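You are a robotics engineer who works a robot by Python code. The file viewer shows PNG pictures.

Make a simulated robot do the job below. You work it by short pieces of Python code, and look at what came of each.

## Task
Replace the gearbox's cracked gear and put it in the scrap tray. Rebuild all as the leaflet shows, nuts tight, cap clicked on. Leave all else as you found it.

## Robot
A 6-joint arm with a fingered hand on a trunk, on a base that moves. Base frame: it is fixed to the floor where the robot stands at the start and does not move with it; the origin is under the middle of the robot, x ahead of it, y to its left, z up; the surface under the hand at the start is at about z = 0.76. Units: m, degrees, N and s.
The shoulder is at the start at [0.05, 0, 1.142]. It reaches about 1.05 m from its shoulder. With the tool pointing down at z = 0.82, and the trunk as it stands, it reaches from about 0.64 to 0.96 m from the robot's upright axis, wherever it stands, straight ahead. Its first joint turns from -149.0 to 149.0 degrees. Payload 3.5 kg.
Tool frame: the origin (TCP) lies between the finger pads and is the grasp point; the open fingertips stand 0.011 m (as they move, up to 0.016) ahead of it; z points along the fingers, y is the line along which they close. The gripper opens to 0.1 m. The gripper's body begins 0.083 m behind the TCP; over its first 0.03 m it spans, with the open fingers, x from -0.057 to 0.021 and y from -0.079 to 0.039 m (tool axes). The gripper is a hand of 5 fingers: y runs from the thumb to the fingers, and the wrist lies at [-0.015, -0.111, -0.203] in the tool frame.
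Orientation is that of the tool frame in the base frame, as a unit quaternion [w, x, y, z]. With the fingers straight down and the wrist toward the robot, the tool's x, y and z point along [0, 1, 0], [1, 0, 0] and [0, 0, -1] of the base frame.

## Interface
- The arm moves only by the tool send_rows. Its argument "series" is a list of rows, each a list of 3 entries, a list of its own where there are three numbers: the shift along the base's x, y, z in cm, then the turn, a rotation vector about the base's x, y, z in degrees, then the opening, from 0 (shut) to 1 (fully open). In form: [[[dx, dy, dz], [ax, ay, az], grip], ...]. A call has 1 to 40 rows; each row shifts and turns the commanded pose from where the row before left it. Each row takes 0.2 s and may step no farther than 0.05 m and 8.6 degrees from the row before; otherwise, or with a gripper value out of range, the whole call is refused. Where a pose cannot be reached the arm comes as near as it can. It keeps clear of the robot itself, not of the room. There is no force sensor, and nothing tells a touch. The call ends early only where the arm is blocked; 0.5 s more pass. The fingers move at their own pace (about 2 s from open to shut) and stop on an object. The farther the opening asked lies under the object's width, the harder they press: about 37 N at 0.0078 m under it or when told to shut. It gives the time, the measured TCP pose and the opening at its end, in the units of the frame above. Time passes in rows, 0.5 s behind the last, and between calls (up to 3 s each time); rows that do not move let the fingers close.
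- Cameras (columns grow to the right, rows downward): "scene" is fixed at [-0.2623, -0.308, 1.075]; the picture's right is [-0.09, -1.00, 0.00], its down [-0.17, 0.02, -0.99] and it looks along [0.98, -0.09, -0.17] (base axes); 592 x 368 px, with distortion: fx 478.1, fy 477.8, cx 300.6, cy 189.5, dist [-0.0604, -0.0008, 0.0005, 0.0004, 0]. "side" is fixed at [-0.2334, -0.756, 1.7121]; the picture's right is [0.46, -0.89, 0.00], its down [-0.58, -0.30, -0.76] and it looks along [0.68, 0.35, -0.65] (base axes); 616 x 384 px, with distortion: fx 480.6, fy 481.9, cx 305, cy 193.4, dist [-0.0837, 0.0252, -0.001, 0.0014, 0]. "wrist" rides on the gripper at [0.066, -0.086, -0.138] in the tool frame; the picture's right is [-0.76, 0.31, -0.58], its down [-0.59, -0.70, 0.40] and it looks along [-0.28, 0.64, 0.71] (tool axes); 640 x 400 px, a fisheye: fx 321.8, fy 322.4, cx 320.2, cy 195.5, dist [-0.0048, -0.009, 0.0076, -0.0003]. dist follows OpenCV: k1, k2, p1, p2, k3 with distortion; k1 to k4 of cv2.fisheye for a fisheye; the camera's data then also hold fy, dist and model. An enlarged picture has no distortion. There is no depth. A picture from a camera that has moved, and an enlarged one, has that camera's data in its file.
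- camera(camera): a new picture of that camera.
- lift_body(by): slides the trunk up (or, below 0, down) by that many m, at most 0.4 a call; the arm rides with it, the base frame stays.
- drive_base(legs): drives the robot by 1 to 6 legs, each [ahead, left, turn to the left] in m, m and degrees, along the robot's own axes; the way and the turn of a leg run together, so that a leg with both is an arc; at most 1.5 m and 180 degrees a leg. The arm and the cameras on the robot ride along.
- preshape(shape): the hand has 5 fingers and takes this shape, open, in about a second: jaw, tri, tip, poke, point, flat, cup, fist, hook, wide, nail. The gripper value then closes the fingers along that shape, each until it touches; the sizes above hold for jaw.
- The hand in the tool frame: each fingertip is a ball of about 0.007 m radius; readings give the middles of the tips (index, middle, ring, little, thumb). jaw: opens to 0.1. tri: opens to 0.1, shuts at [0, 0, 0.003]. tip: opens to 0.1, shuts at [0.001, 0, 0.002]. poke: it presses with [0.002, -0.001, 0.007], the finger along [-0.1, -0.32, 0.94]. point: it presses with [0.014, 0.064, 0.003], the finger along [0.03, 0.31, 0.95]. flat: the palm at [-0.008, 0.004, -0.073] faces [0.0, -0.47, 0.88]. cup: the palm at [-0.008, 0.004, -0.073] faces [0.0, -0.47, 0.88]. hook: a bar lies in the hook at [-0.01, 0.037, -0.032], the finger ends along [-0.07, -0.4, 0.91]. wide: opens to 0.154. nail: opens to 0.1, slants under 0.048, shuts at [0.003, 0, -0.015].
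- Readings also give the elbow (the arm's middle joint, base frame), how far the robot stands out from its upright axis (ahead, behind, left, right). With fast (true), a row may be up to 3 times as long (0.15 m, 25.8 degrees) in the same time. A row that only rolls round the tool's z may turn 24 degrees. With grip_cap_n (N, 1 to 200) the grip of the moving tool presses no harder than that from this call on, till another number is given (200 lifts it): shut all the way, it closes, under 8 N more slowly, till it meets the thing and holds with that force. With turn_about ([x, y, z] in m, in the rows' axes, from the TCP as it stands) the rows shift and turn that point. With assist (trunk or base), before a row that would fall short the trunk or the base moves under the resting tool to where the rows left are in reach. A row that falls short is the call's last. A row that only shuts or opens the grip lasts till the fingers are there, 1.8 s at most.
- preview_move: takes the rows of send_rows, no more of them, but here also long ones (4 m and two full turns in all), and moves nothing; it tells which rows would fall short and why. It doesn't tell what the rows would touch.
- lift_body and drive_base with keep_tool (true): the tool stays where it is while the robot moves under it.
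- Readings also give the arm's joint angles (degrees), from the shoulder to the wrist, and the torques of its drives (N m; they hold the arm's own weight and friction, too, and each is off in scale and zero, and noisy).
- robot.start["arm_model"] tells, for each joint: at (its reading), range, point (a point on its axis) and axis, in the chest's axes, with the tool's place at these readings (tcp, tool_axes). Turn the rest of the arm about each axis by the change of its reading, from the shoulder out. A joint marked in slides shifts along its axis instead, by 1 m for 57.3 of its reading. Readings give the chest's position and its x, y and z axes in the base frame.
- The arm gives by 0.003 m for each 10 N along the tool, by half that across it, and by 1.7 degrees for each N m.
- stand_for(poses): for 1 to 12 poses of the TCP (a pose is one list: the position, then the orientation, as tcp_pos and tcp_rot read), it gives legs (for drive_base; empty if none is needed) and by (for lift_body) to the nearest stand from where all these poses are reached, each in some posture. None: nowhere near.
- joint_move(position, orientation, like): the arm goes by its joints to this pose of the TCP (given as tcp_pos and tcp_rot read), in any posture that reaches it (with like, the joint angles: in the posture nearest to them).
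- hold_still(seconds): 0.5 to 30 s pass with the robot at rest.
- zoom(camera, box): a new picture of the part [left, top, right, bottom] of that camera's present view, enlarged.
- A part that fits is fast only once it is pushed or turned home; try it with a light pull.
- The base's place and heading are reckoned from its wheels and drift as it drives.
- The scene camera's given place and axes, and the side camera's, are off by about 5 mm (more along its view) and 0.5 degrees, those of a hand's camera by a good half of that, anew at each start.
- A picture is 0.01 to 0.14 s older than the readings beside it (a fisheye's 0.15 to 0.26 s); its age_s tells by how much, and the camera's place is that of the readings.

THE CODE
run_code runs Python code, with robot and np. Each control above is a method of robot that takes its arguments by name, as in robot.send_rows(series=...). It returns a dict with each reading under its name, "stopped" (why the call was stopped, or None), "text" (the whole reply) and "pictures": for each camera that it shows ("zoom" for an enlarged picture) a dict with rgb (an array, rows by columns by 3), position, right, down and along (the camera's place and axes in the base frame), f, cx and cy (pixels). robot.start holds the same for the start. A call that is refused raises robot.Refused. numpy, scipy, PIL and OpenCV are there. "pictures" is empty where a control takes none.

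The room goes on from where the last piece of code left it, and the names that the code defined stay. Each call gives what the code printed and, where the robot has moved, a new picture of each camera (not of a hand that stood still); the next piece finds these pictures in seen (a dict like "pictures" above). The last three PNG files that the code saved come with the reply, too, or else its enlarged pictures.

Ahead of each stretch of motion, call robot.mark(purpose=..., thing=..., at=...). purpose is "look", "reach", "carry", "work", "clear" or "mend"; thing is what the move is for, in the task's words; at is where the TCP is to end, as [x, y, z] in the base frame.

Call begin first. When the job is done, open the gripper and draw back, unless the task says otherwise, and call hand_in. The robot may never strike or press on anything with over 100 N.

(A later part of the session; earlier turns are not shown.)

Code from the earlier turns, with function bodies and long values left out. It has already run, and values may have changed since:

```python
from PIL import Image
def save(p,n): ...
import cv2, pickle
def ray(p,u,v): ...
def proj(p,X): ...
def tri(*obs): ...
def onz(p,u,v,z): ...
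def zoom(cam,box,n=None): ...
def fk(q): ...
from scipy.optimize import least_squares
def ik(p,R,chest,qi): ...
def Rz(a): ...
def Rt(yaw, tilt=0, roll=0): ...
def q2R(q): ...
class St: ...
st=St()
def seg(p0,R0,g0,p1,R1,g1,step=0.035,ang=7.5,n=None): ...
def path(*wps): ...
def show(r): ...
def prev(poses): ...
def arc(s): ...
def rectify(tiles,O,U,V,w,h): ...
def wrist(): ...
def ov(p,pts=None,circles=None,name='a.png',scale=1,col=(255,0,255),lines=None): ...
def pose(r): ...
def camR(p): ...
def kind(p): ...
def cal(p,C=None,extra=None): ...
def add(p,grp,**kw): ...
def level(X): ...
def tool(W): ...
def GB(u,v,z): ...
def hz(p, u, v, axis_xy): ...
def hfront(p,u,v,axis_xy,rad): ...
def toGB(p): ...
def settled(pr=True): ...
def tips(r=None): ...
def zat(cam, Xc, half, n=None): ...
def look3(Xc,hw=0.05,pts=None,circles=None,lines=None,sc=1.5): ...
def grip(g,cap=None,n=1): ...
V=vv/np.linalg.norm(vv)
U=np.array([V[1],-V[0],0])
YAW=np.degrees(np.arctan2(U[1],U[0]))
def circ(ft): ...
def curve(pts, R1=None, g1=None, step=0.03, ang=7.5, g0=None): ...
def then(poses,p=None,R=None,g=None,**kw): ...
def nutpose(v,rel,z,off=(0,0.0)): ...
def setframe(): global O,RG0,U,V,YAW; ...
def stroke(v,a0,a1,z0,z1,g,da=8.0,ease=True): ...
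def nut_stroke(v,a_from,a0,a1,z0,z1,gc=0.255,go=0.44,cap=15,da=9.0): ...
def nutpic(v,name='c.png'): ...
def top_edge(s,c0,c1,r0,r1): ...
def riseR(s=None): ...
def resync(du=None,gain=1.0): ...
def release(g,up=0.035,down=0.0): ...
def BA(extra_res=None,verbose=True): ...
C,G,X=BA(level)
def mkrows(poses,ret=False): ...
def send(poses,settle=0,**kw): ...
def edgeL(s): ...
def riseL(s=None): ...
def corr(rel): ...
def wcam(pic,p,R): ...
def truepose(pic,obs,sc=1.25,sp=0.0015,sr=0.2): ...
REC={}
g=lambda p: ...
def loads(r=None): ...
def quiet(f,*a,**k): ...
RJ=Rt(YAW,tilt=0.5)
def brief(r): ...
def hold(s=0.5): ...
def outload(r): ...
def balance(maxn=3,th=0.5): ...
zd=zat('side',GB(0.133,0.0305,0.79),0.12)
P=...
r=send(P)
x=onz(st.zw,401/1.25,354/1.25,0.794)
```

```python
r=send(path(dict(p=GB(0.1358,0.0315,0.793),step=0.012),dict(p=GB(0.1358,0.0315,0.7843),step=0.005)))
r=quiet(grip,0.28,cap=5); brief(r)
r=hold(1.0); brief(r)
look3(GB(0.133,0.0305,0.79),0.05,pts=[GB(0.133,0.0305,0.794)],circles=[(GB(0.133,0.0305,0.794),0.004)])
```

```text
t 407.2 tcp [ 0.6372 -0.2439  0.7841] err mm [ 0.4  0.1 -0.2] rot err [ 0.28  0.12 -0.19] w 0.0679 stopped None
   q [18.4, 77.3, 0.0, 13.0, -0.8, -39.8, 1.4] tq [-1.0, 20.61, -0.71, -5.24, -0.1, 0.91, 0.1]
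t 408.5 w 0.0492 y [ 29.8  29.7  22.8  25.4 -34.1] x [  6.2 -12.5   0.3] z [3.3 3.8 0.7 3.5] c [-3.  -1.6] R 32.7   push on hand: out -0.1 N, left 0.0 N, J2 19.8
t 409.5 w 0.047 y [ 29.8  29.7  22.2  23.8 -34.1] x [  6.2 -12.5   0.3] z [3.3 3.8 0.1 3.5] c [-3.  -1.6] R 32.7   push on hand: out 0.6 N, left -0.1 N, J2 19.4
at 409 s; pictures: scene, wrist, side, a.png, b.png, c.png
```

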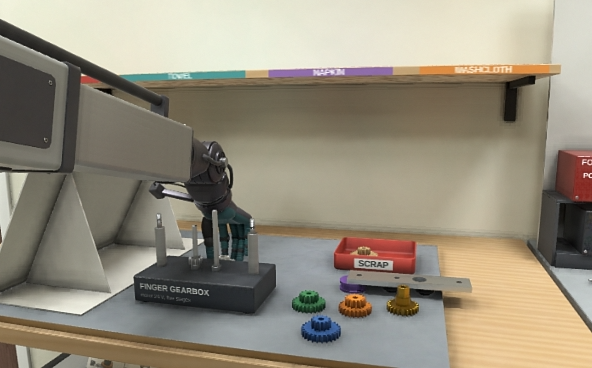

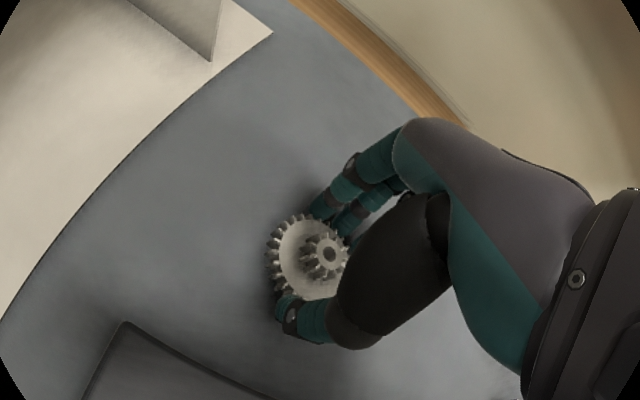

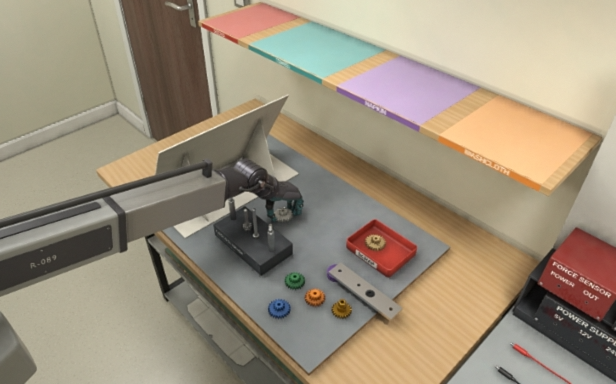

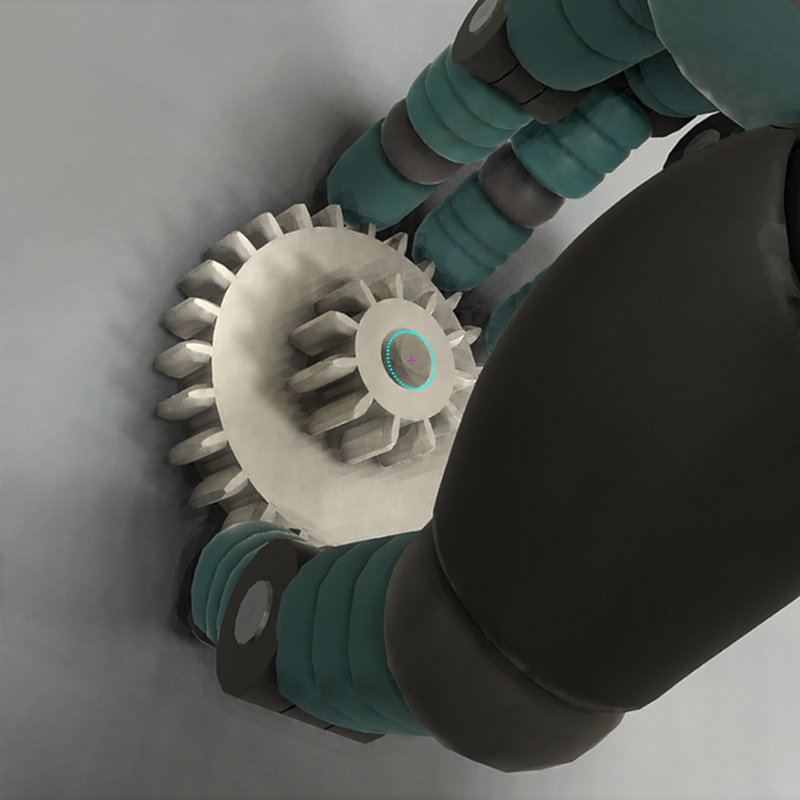

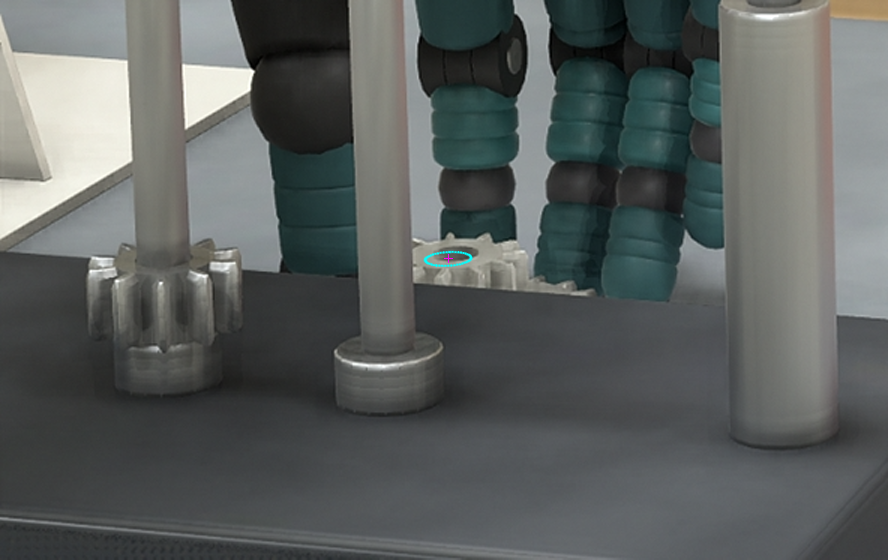

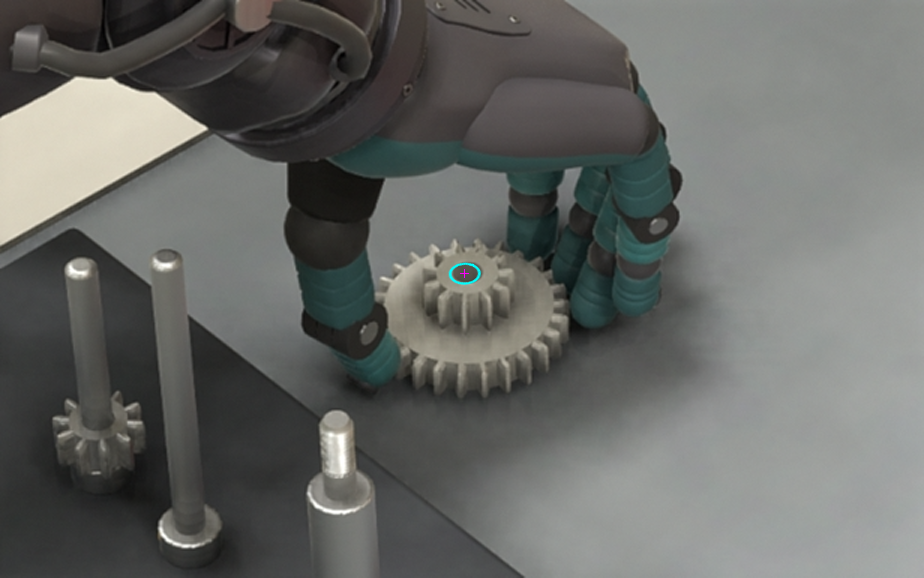

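```python
REC['white_grip']=st.zw
robot.mark(purpose='carry',thing='spare gear',at=list(GB(0.0025,-0.0165,0.836)))
r=send(path(dict(p=st.p+[0,0,0.024],step=0.008)));brief(r)
if r['width']>0.038:
    P=curve([GB(0.1358,0.0315,0.90),GB(0.11,0.022,0.95),GB(0.0025,-0.0168,0.953),GB(0.0025,-0.0168,0.9335)],step=0.028)
    r=send(P);brief(r)
hold()
B=GB(0,-0.018,0.915)
look3(GB(0,-0.018,0.925),0.045,pts=[B,GB(0,-0.018,0.9432)],circles=[(GB(0,-0.018,0.9432),0.0043),(GB(0,-0.018,0.914),0.004)])
```

```text
t 410.5 tcp [ 0.6377 -0.2421  0.8078] err mm [ 0.9  1.9 -0.5] rot err [ 0.18  0.06 -0.19] w 0.0465 stopped None
   q [18.4, 79.1, 0.0, 12.8, -0.8, -41.7, 1.5] tq [-0.73, 21.03, -0.62, -5.35, 0.06, 1.05, 0.04]
t 410.5 w 0.0465 y [ 29.4  29.7  22.2  23.8 -34.1] x [  6.1 -12.5   0.3] z [4.  3.8 0.1 3.5] c [-3.7 -1.7] R 32.6   push on hand: out 0.4 N, left -0.1 N, J2 21.0
t 413.3 tcp [ 0.4966 -0.2437  0.9333] err mm [ 1.6  1.5 -0.2] rot err [ 0.18  0.06 -0.19] w 0.0459 stopped None
   q [23.1, 89.2, 0.0, 4.4, 3.0, -51.8, -4.7] tq [-0.74, 17.64, -0.71, 0.14, 0.0, 0.96, 0.07]
t 413.3 w 0.0459 y [ 30.7  30.9  22.2  23.8 -34.1] x [  6.1 -11.    0.3] z [4.8 4.  0.1 3.5] c [-2.8 -1.2] R 33.1   push on hand: out -0.3 N, left -0.1 N, J2 17.6
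at 414 s; pictures: scene, wrist, side, a.png, b.png, c.png
```

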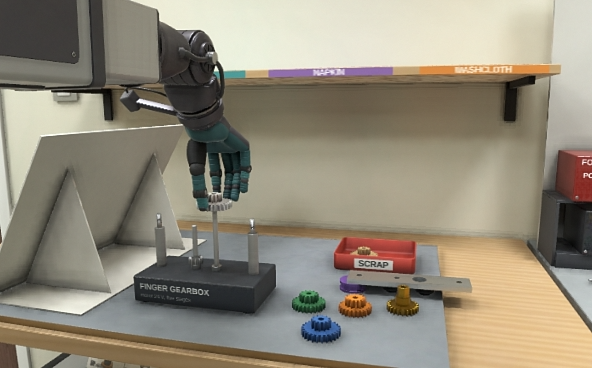

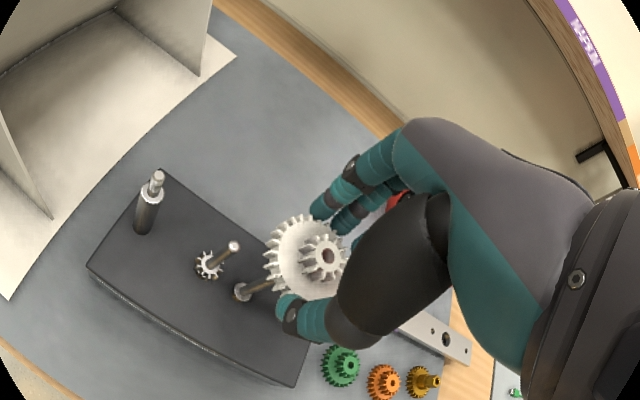

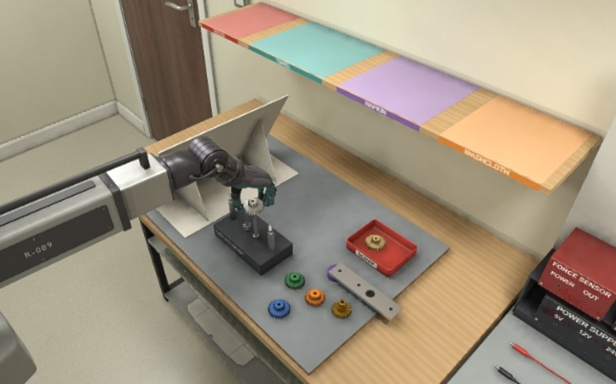

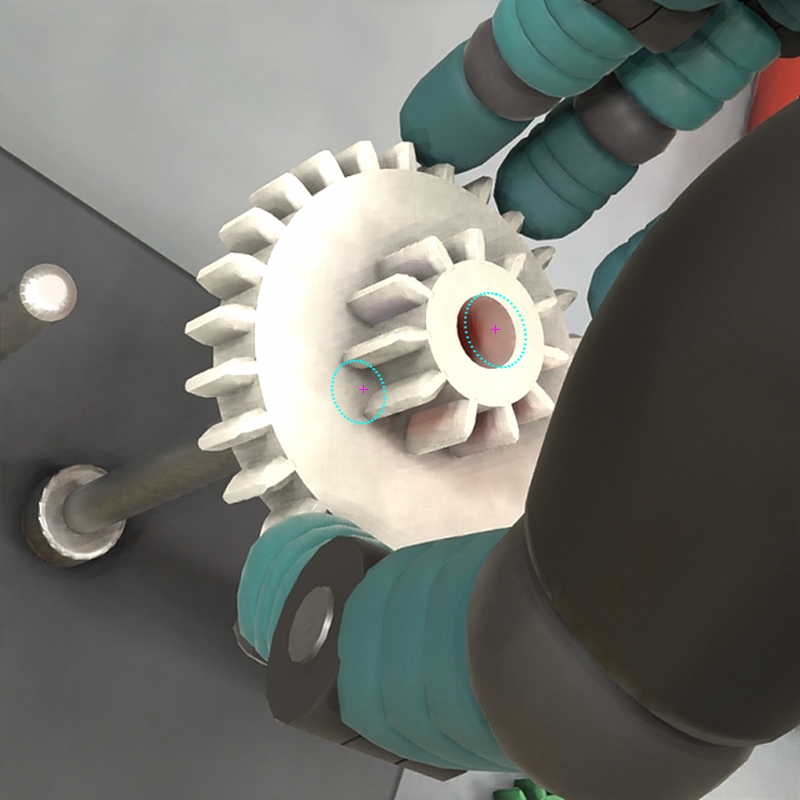

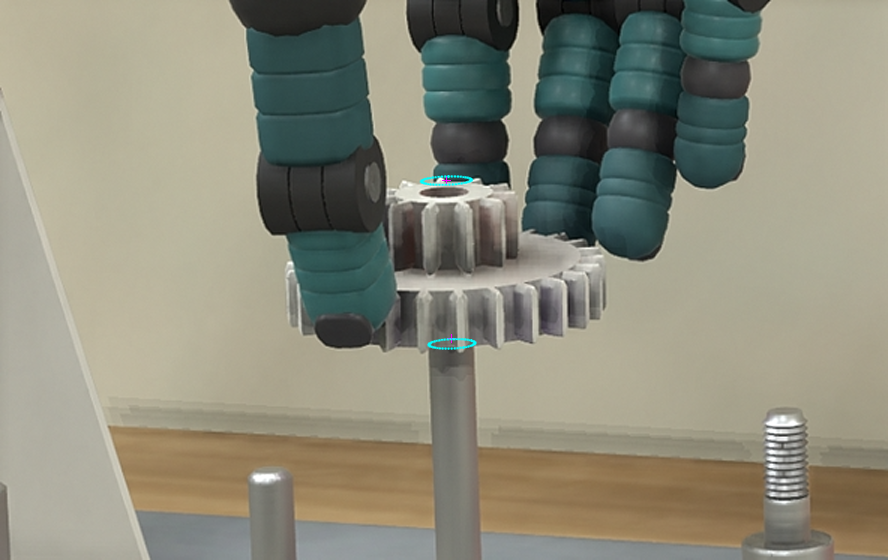

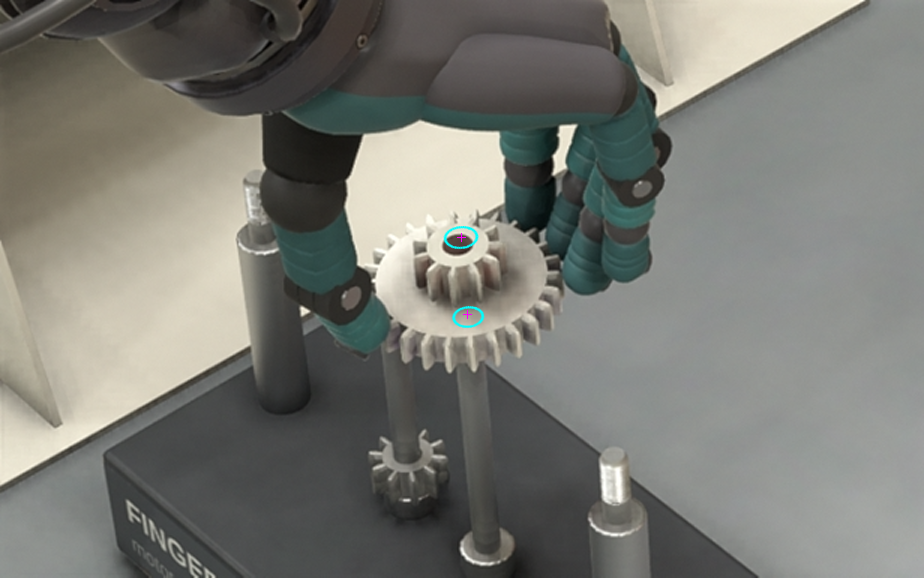

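```python
def gearfit(top,rim=None,r0=0.0235,h=0.011,sw=1.25,sc=1.5,shaft=(0,-0.018)):
    # top: dict cam->pixel of the bore's top; rim: dict cam->pixels on the root circle of the wheel's top face
    pics={'w':(st.zw,sw),'s':(st.zs,sc),'d':(st.zd,sc)}
    c0,e=tri(*[(pics[k][0],(v[0]+.5)/pics[k][1]-.5,(v[1]+.5)/pics[k][1]-.5) for k,v in top.items()])
    print('top bore GB',toGB(c0),e)
    if not rim: return c0
    def nrm(x): n=x[3]*U+x[4]*V+np.array([0,0,1.]);return n/np.linalg.norm(n)
    def f(x):
        c=x[:3];n=nrm(x);res=[]
        for k,v in top.items():
            p,s=pics[k];off=x[6:9] if k=='w' else 0
            o,d=ray(p,(v[0]+.5)/s-.5,(v[1]+.5)/s-.5);w=c-(o+off);res+=list((w-d*(w@d))/0.0002)
        for k,vs in rim.items():
            p,s=pics[k];off=x[6:9] if k=='w' else 0
            for v in vs:
                o,d=ray(p,(v[0]+.5)/s-.5,(v[1]+.5)/s-.5);o=o+off;cc=c-h*n
                Xp=o+d*((cc-o)@n)/(d@n);res.append((np.linalg.norm(Xp-cc)-x[5])/0.0004)
        return np.r_[res,x[6:9]/0.0008,x[3:5]/0.2]
    s=least_squares(f,np.r_[c0,0,0,r0,0,0,0],x_scale=1e-3);x=s.x;n=nrm(x);b=x[:3]-0.021*n
    print('top',toGB(x[:3]),'lean(u,v) deg',np.degrees(x[3:5]).round(1),'r',round(x[5],4),'bottom',toGB(b),'off mm',((toGB(b)[:2]-shaft)*1000).round(1),'wrist off',(x[6:9]*1000).round(1),'cost',round(s.cost,1))
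    return x[:3],n
gearfit({'w':(487,331),'s':(444,192),'d':(458,244)},{'w':[(256,330),(262,270),(285,220),(330,180),(390,167),(440,178),(490,207),(525,243),(265,405),(290,465),(330,515)],'d':[(378,280),(392,250),(510,229),(545,262),(540,295),(510,322),(460,336),(410,330)]})
print(toGB(X['B']) if 'B' in X else X.keys())
```

```text
top bore GB [-0.0004 -0.0178  0.9413] [0.0007, 0.0001, 0.0006]
top [-0.0016 -0.0185  0.9411] lean(u,v) deg [-0.5  0.5] r 0.0236 bottom [-0.0014 -0.0187  0.9201] off mm [-1.4 -0.7] wrist off [-1.5 -0.8 -1. ] cost 24.9
dict_keys(['bFL', 'cap', 'foot', 'lbn', 'lfar', 'ltf', 'ltn', 'matFR', 'pBL', 'pBR', 'pFL', 'pFR', 'shA', 'shB', 'spare', 'studL', 'studR'])
at 414 s; pictures: none, as the robot has not moved
```

```python
print({k:toGB(X[k]).round(4) for k in ['shA','shB','studL','studR']})
settled()
zw0=st.zw
st.zw=truepose(zw0,[(GB(0,0.018,0.8882),(50,290)),(GB(0,-0.018,0.8245),(83,511))])
gearfit({'w':(487,331),'s':(444,192),'d':(458,244)},{'w':[(256,330),(262,270),(285,220),(330,180),(390,167),(440,178),(490,207),(525,243),(265,405),(290,465),(330,515)]})
ov(st.zw,[GB(0,0.018,0.8882)],[(GB(0,0.018,0.887),0.004),(GB(0,-0.018,0.8245),0.008),(GB(0,-0.018,0.8245),0.004),(GB(0,-0.018,0.85),0.004),(GB(0,-0.018,0.9412),0.0043),(GB(0,-0.018,0.9302),0.0236)],'a.png',1.25)
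pass
```

```text
{'shA': array([-0.0004,  0.0181,  0.8895]), 'shB': array([-0.0001, -0.0182,  0.915 ]), 'studL': array([0.    , 0.0801, 0.9051]), 'studR': array([ 0.    , -0.0801,  0.9051])}
settled GB [ 0.0025 -0.0153  0.9333] err(u,v,z) mm [-0.1  1.5 -0.2] rot err [ 0.08 -0.01 -0.01]
true GB [ 0.0015 -0.0154  0.9328] true-cmd mm [-1.   1.4 -0.7] res [-0.2  0.   0.   0. ]
top bore GB [-0.0009 -0.0179  0.9412] [0.0001, 0.0, 0.0001]
top [-0.001  -0.018   0.9413] lean(u,v) deg [ 1.4 -1.4] r 0.0242 bottom [-0.0015 -0.0175  0.9203] off mm [-1.5  0.5] wrist off [-0.1 -0.  -0.1] cost 0.5
at 414 s; pictures: a.png
```

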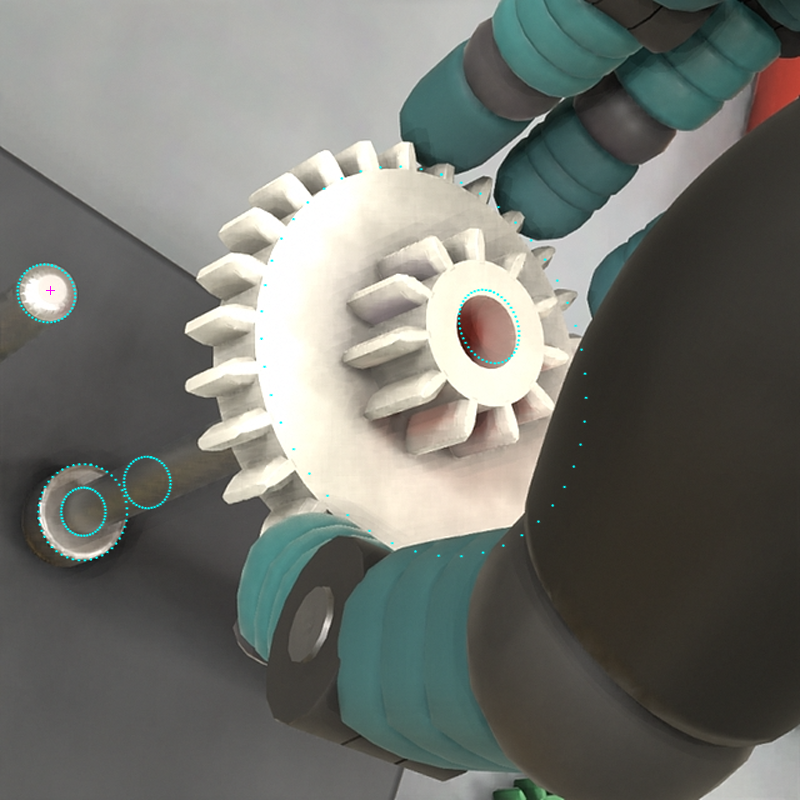

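```python
def topview(pic,c,half=0.035,n=500,nz=None):
    # rectified view of the horizontal plane through c: up = +U, left = +V
    g=np.linspace(half,-half,n);uu,vv=np.meshgrid(g,g,indexing='ij')
    Xw=c+uu[...,None]*U+vv[...,None]*V
    m=proj(pic,Xw.reshape(-1,3)).reshape(n,n,2).astype(np.float32)
    return cv2.remap(pic['rgb'],m[...,0],m[...,1],cv2.INTER_CUBIC)
def polar(im,half,rs,N=None,ph=None,col=(0,255,255)):
    n=im.shape[0];im=im.copy();s=n/(2*half);c=(n-1)/2
    for a in range(0,360,10):
        for r in rs:
            x=c-s*r*np.sin(np.radians(a));y=c-s*r*np.cos(np.radians(a))
            cv2.circle(im,(int(x*16),int(y*16)),24 if a%90==0 else 12,col,-1,cv2.LINE_AA,4)
    if N:
        for k in range(N):
            a=np.radians(ph+360*k/N)
            cv2.line(im,(int(16*(c-s*rs[0]*0.8*np.sin(a))),int(16*(c-s*rs[0]*0.8*np.cos(a)))),(int(16*(c-s*rs[0]*np.sin(a))),int(16*(c-s*rs[0]*np.cos(a)))),(255,0,255),1,cv2.LINE_AA,4)
    return im
zp=wcam(zat('wrist',GB(0,0.018,0.8347),0.03),st.tp,st.tR)
a=topview(zp,GB(0,0.018,0.8347),0.018);b=topview(st.zw,GB(-0.001,-0.018,0.9303),0.034)
Image.fromarray(np.hstack([polar(a,0.018,[0.0135]),polar(b,0.034,[0.031])])).save('a.png')
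```

```text
at 414 s; pictures: a.png
```

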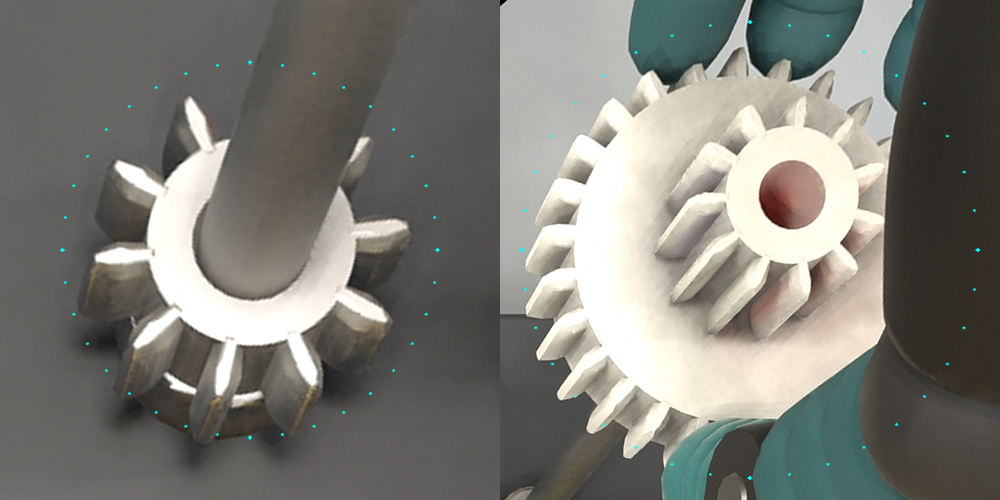

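```python
r=send(path(dict(p=GB(0.0038,-0.0171,0.9305),R=Rt(YAW-2,tilt=0.5),n=2)));hold()
look3(GB(0,-0.018,0.925),0.045,circles=[(GB(0,-0.018,0.9382),0.0043)]);settled()
```

```text
t 414.5 tcp [ 0.4965 -0.244   0.9306] err mm [0.4 1.9 0.1] rot err [ 0.07 -0.17  0.09] w 0.0459 stopped None
   q [22.8, 89.0, 0.0, 4.5, 1.4, -51.5, -2.2] tq [-1.1, 16.74, -0.61, -0.2, 0.04, 1.13, 0.04]
settled GB [ 0.0039 -0.0163  0.9303] err(u,v,z) mm [ 0.1  0.7 -0.2] rot err [ 0.18 -0.05  0.1 ]
at 415 s; pictures: scene, wrist, side, a.png, b.png, c.png
```

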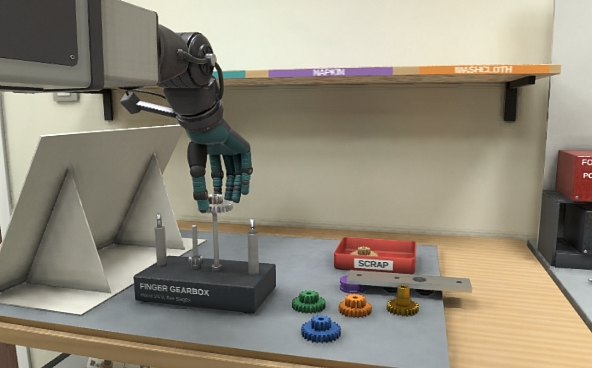

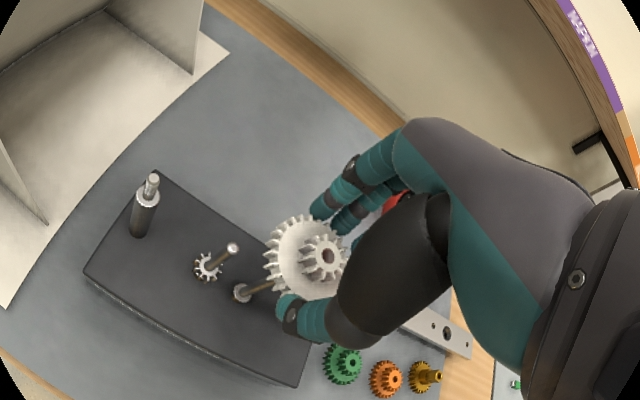

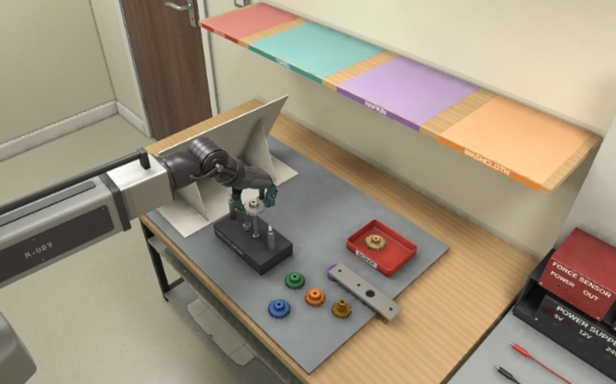

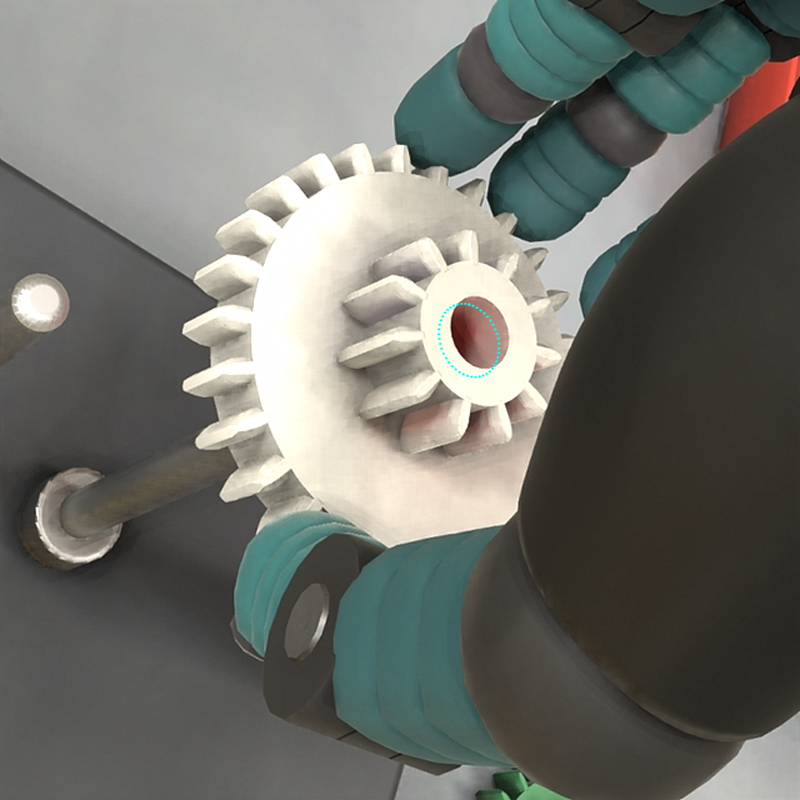

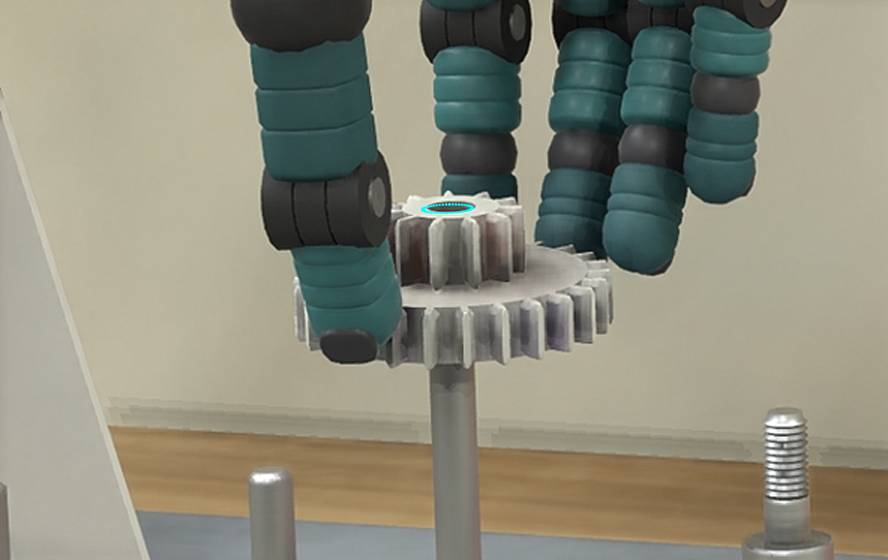

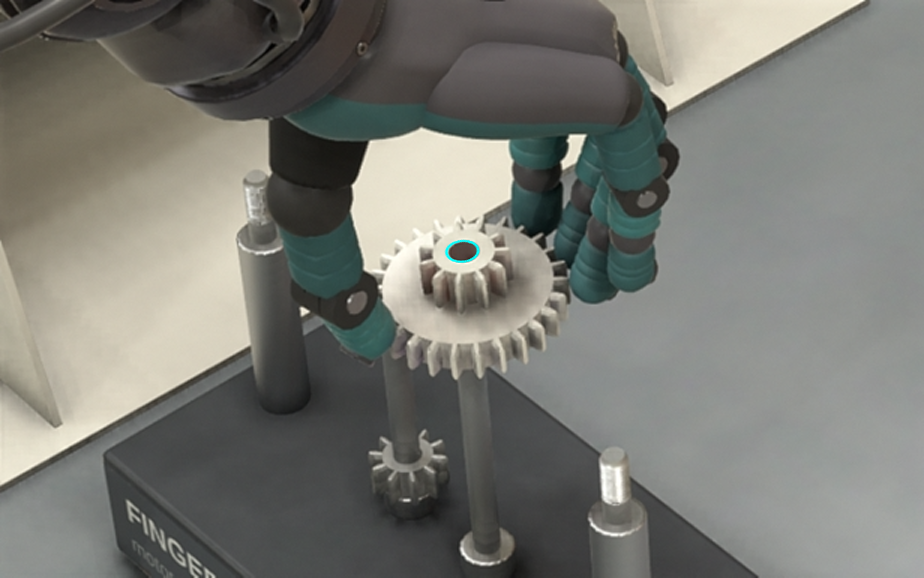

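```python
r=send(path(dict(p=GB(0.0039,-0.0169,0.919),step=0.003)));brief(r);hold()
look3(GB(0,-0.018,0.915),0.045,circles=[(GB(0,-0.018,0.9268),0.0043)]);settled()
```

```text
t 416.1 tcp [ 0.4966 -0.2456  0.9231] err mm [0.3 0.2 4.1] rot err [ 0.07 -0.17  0.  ] w 0.0464 stopped None
   q [22.8, 88.1, 0.0, 4.5, 1.5, -50.6, -2.2] tq [0.0, 12.58, -0.64, 0.11, -0.28, 0.47, -0.07]
t 416.1 w 0.0464 y [ 29.9  30.9  22.2  23.8 -34.1] x [  7.4 -11.    0.3] z [3.8 4.  0.1 3.5] c [-3.5 -1.3] R 33.0   push on hand: out -0.8 N, left 1.0 N, J2 12.6
settled GB [ 0.0035 -0.016   0.9216] err(u,v,z) mm [-0.5  0.9  2.6] rot err [0.03 0.   0.13]
at 417 s; pictures: scene, wrist, side, a.png, b.png, c.png
```

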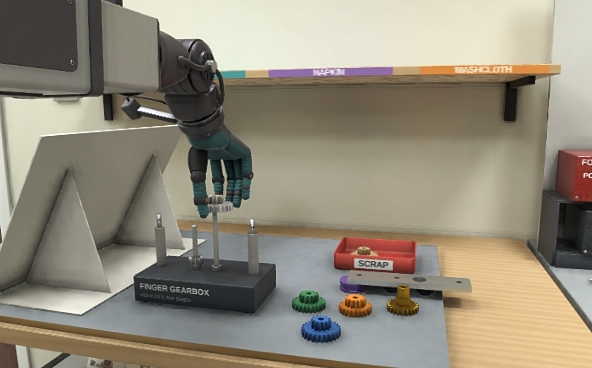

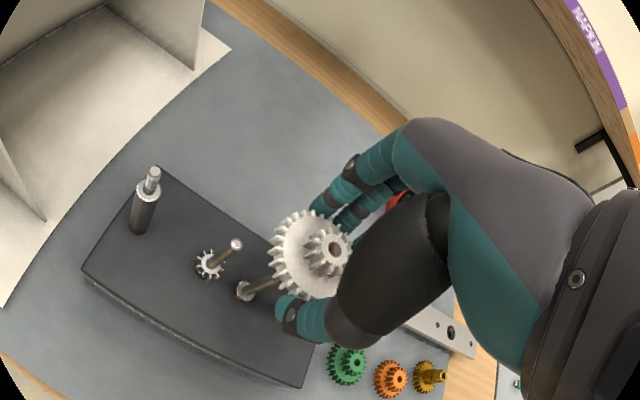

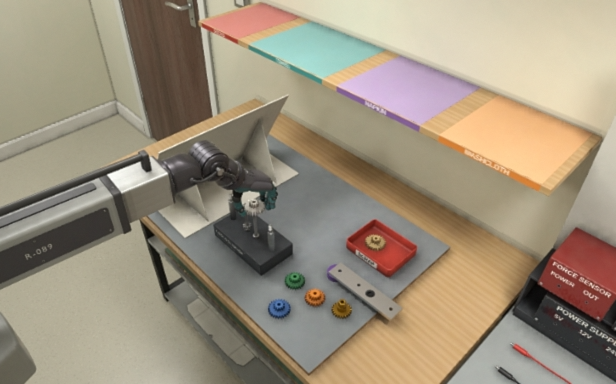

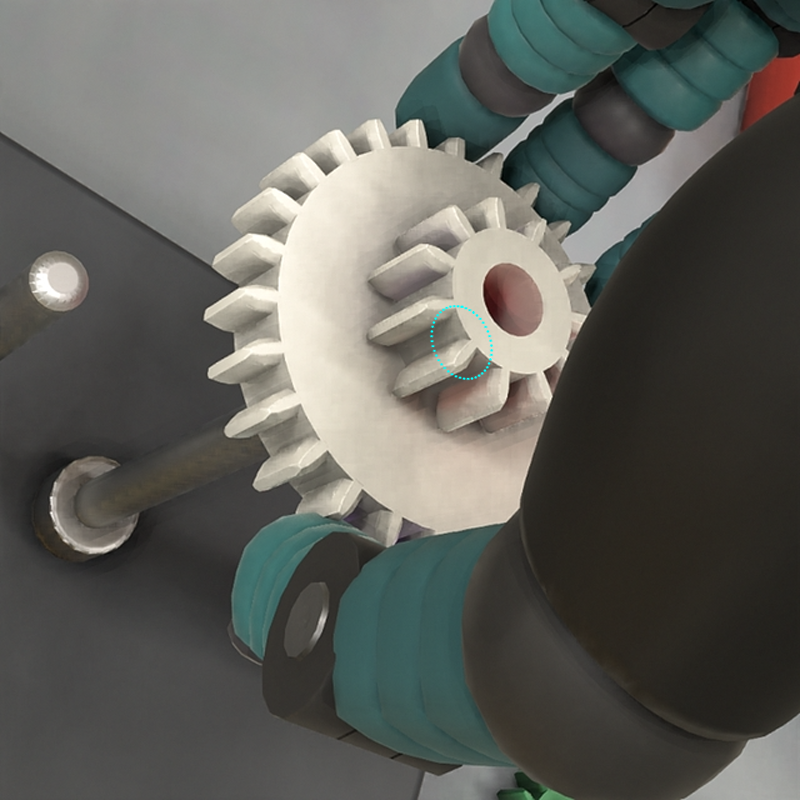

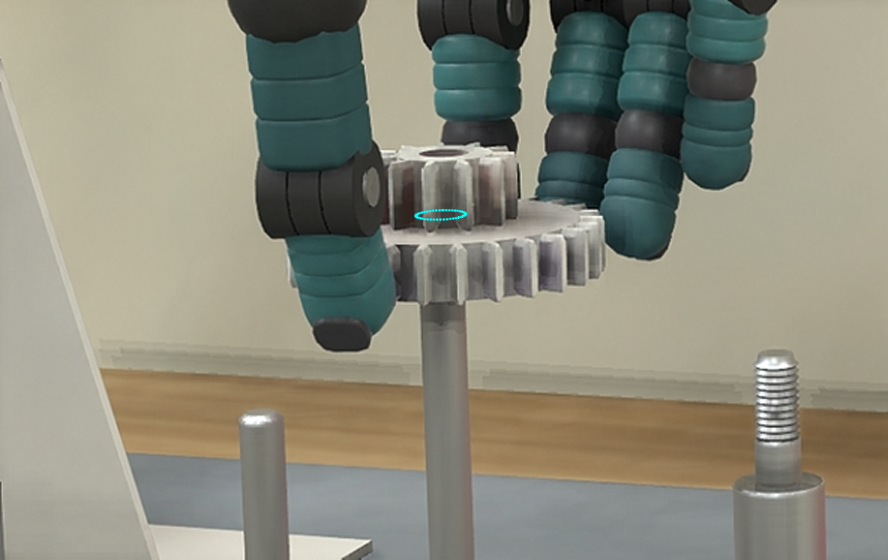

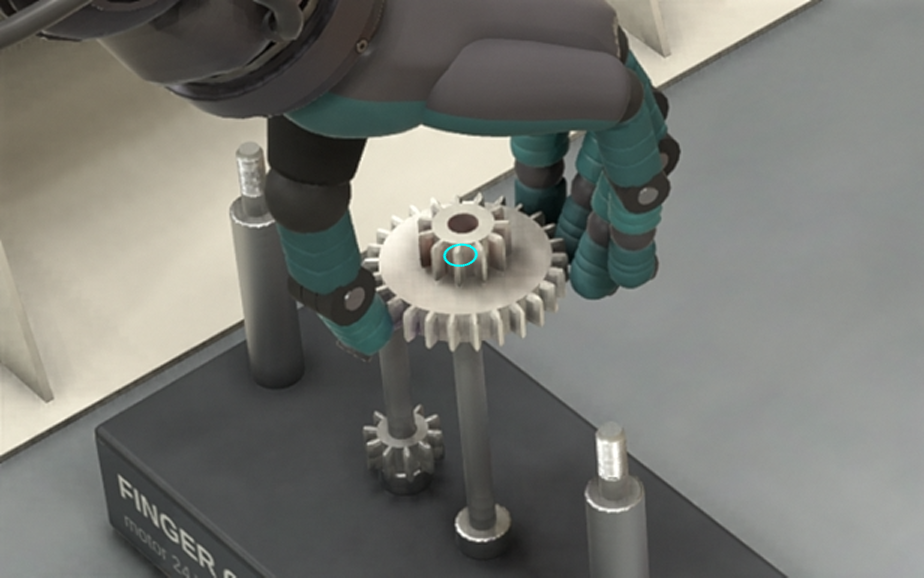

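```python
st.zw=truepose(st.zw,[(GB(0,0.018,0.8882),(62,280)),(GB(0,-0.018,0.8245),(96,505))],sp=0.003)
c,n=gearfit({'w':(513,299),'s':(443,153),'d':(463,222)},{'w':[(279,300),(285,250),(310,200),(345,163),(400,146),(450,158),(500,182),(285,365),(305,425),(335,468),(380,508),(430,530)]})
def ring(c,n,r,k=48):
    a=np.cross(n,V);a/=np.linalg.norm(a);b=np.cross(n,a);t=np.linspace(0,2*np.pi,k,endpoint=False)
    return c+r*(np.cos(t)[:,None]*a+np.sin(t)[:,None]*b)
def dots(pic,sets,name,sc,crop=None):
    im=cv2.resize(pic['rgb'],None,fx=sc,fy=sc,interpolation=cv2.INTER_CUBIC)
    for P,col in sets:
        for u,v in (proj(pic,P)+.5)*sc-.5: cv2.circle(im,(int(round(u*16)),int(round(v*16))),12,col,-1,cv2.LINE_AA,4)
    if crop is not None:
        u,v=((proj(pic,crop[0])[0]+.5)*sc).astype(int);im=im[max(0,v-crop[2]):v+crop[2],max(0,u-crop[1]):u+crop[1]]
    Image.fromarray(im).save(name)
def geardraw(c,n,rr=0.0242,rt=0.0284,sh=(0,-0.018,0.915)):
    Z=np.array([0,0,1.])
    sets=[(ring(c,n,0.0043,20),(255,0,255)),(ring(c-0.011*n,n,rr),(255,0,255)),(ring(c-0.020*n,n,rt),(255,0,0)),(ring(c-0.021*n,n,0.0043,20),(255,0,0)),(ring(GB(*sh),Z,0.004,20),(0,255,255)),(ring(GB(sh[0],sh[1],sh[2]-0.02),Z,0.004,20),(0,255,255))]
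    dots(st.zw,sets,'a.png',1.25);dots(st.zs,sets,'b.png',3.5,(c-0.015*n,450,330));dots(st.zd,sets,'c.png',4.5,(c-0.015*n,450,400))
geardraw(c,n)
```

```text
true GB [ 0.0045 -0.017   0.9204] true-cmd mm [ 0.6 -0.1  1.4] res [-0.1 -0.1  0.2  0.1]
top bore GB [ 0.0023 -0.0176  0.9371] [0.0003, 0.0003, 0.0001]
top [ 0.002  -0.0179  0.9374] lean(u,v) deg [3.3 2.4] r 0.0236 bottom [ 0.0008 -0.0188  0.9164] off mm [ 0.8 -0.8] wrist off [-0.  -0.7  0.3] cost 5.7
at 417 s; pictures: a.png, b.png, c.png
```

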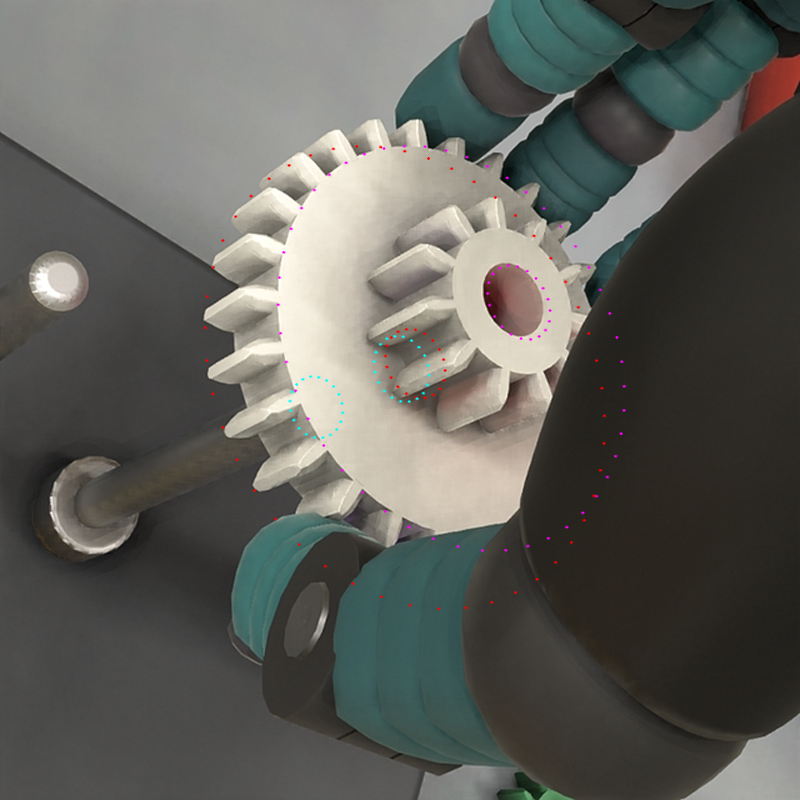

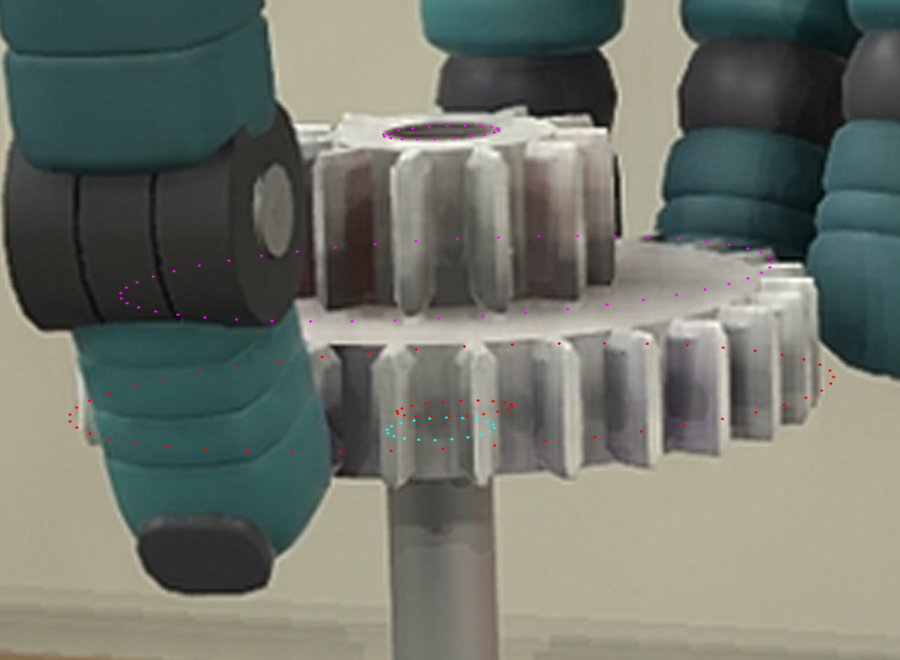

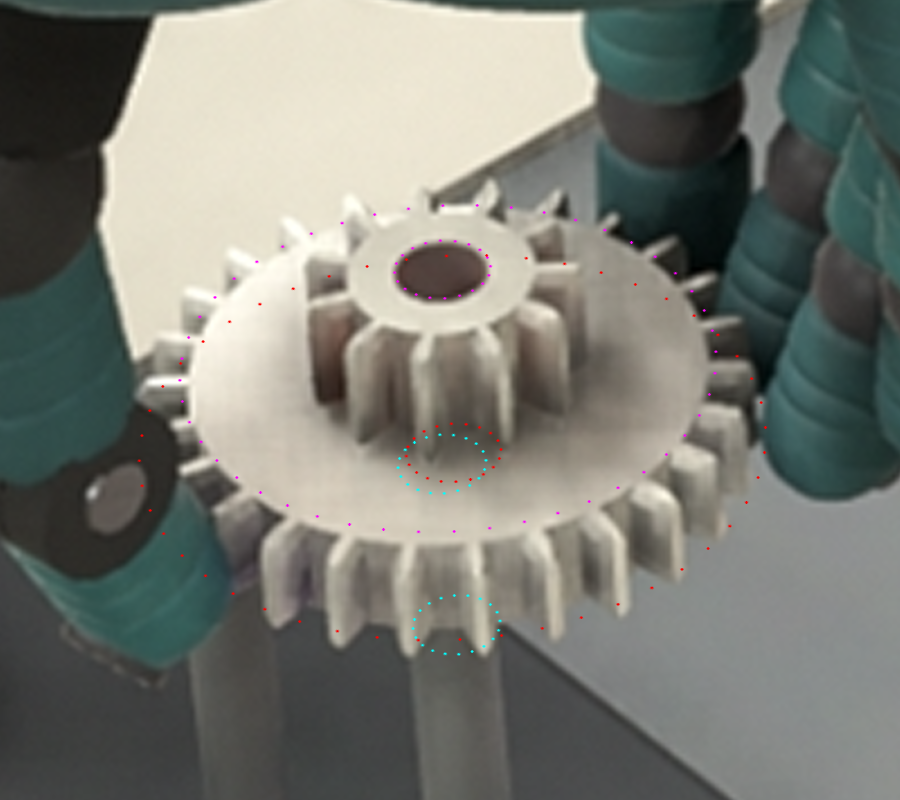

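```python
r=send(path(dict(p=st.p-0.0014*U+0.0009*V,n=4)));brief(r);hold()
look3(GB(0,-0.018,0.915),0.045,circles=[(GB(0,-0.018,0.937),0.0043)]);settled()
```

```text
t 417.9 tcp [ 0.495  -0.2448  0.921 ] err mm [-0.3 -0.3  2. ] rot err [ 0.07 -0.17  0.  ] w 0.0455 stopped None
   q [22.8, 87.8, 0.0, 4.4, 1.4, -50.3, -2.1] tq [-1.28, 16.7, -0.73, -0.01, 0.22, 1.22, 0.09]
t 417.9 w 0.0455 y [ 28.9  28.4  22.2  23.8 -35.3] x [  7.2 -11.3  -0.5] z [4.4 3.9 0.1 3. ] c [-1.2 -2.7] R 32.7   push on hand: out -0.8 N, left -0.9 N, J2 16.7
settled GB [ 0.0022 -0.0155  0.9196] err(u,v,z) mm [-0.4  0.5  0.6] rot err [-0.01 -0.03  0.19]
at 418 s; pictures: scene, wrist, side, a.png, b.png, c.png
```

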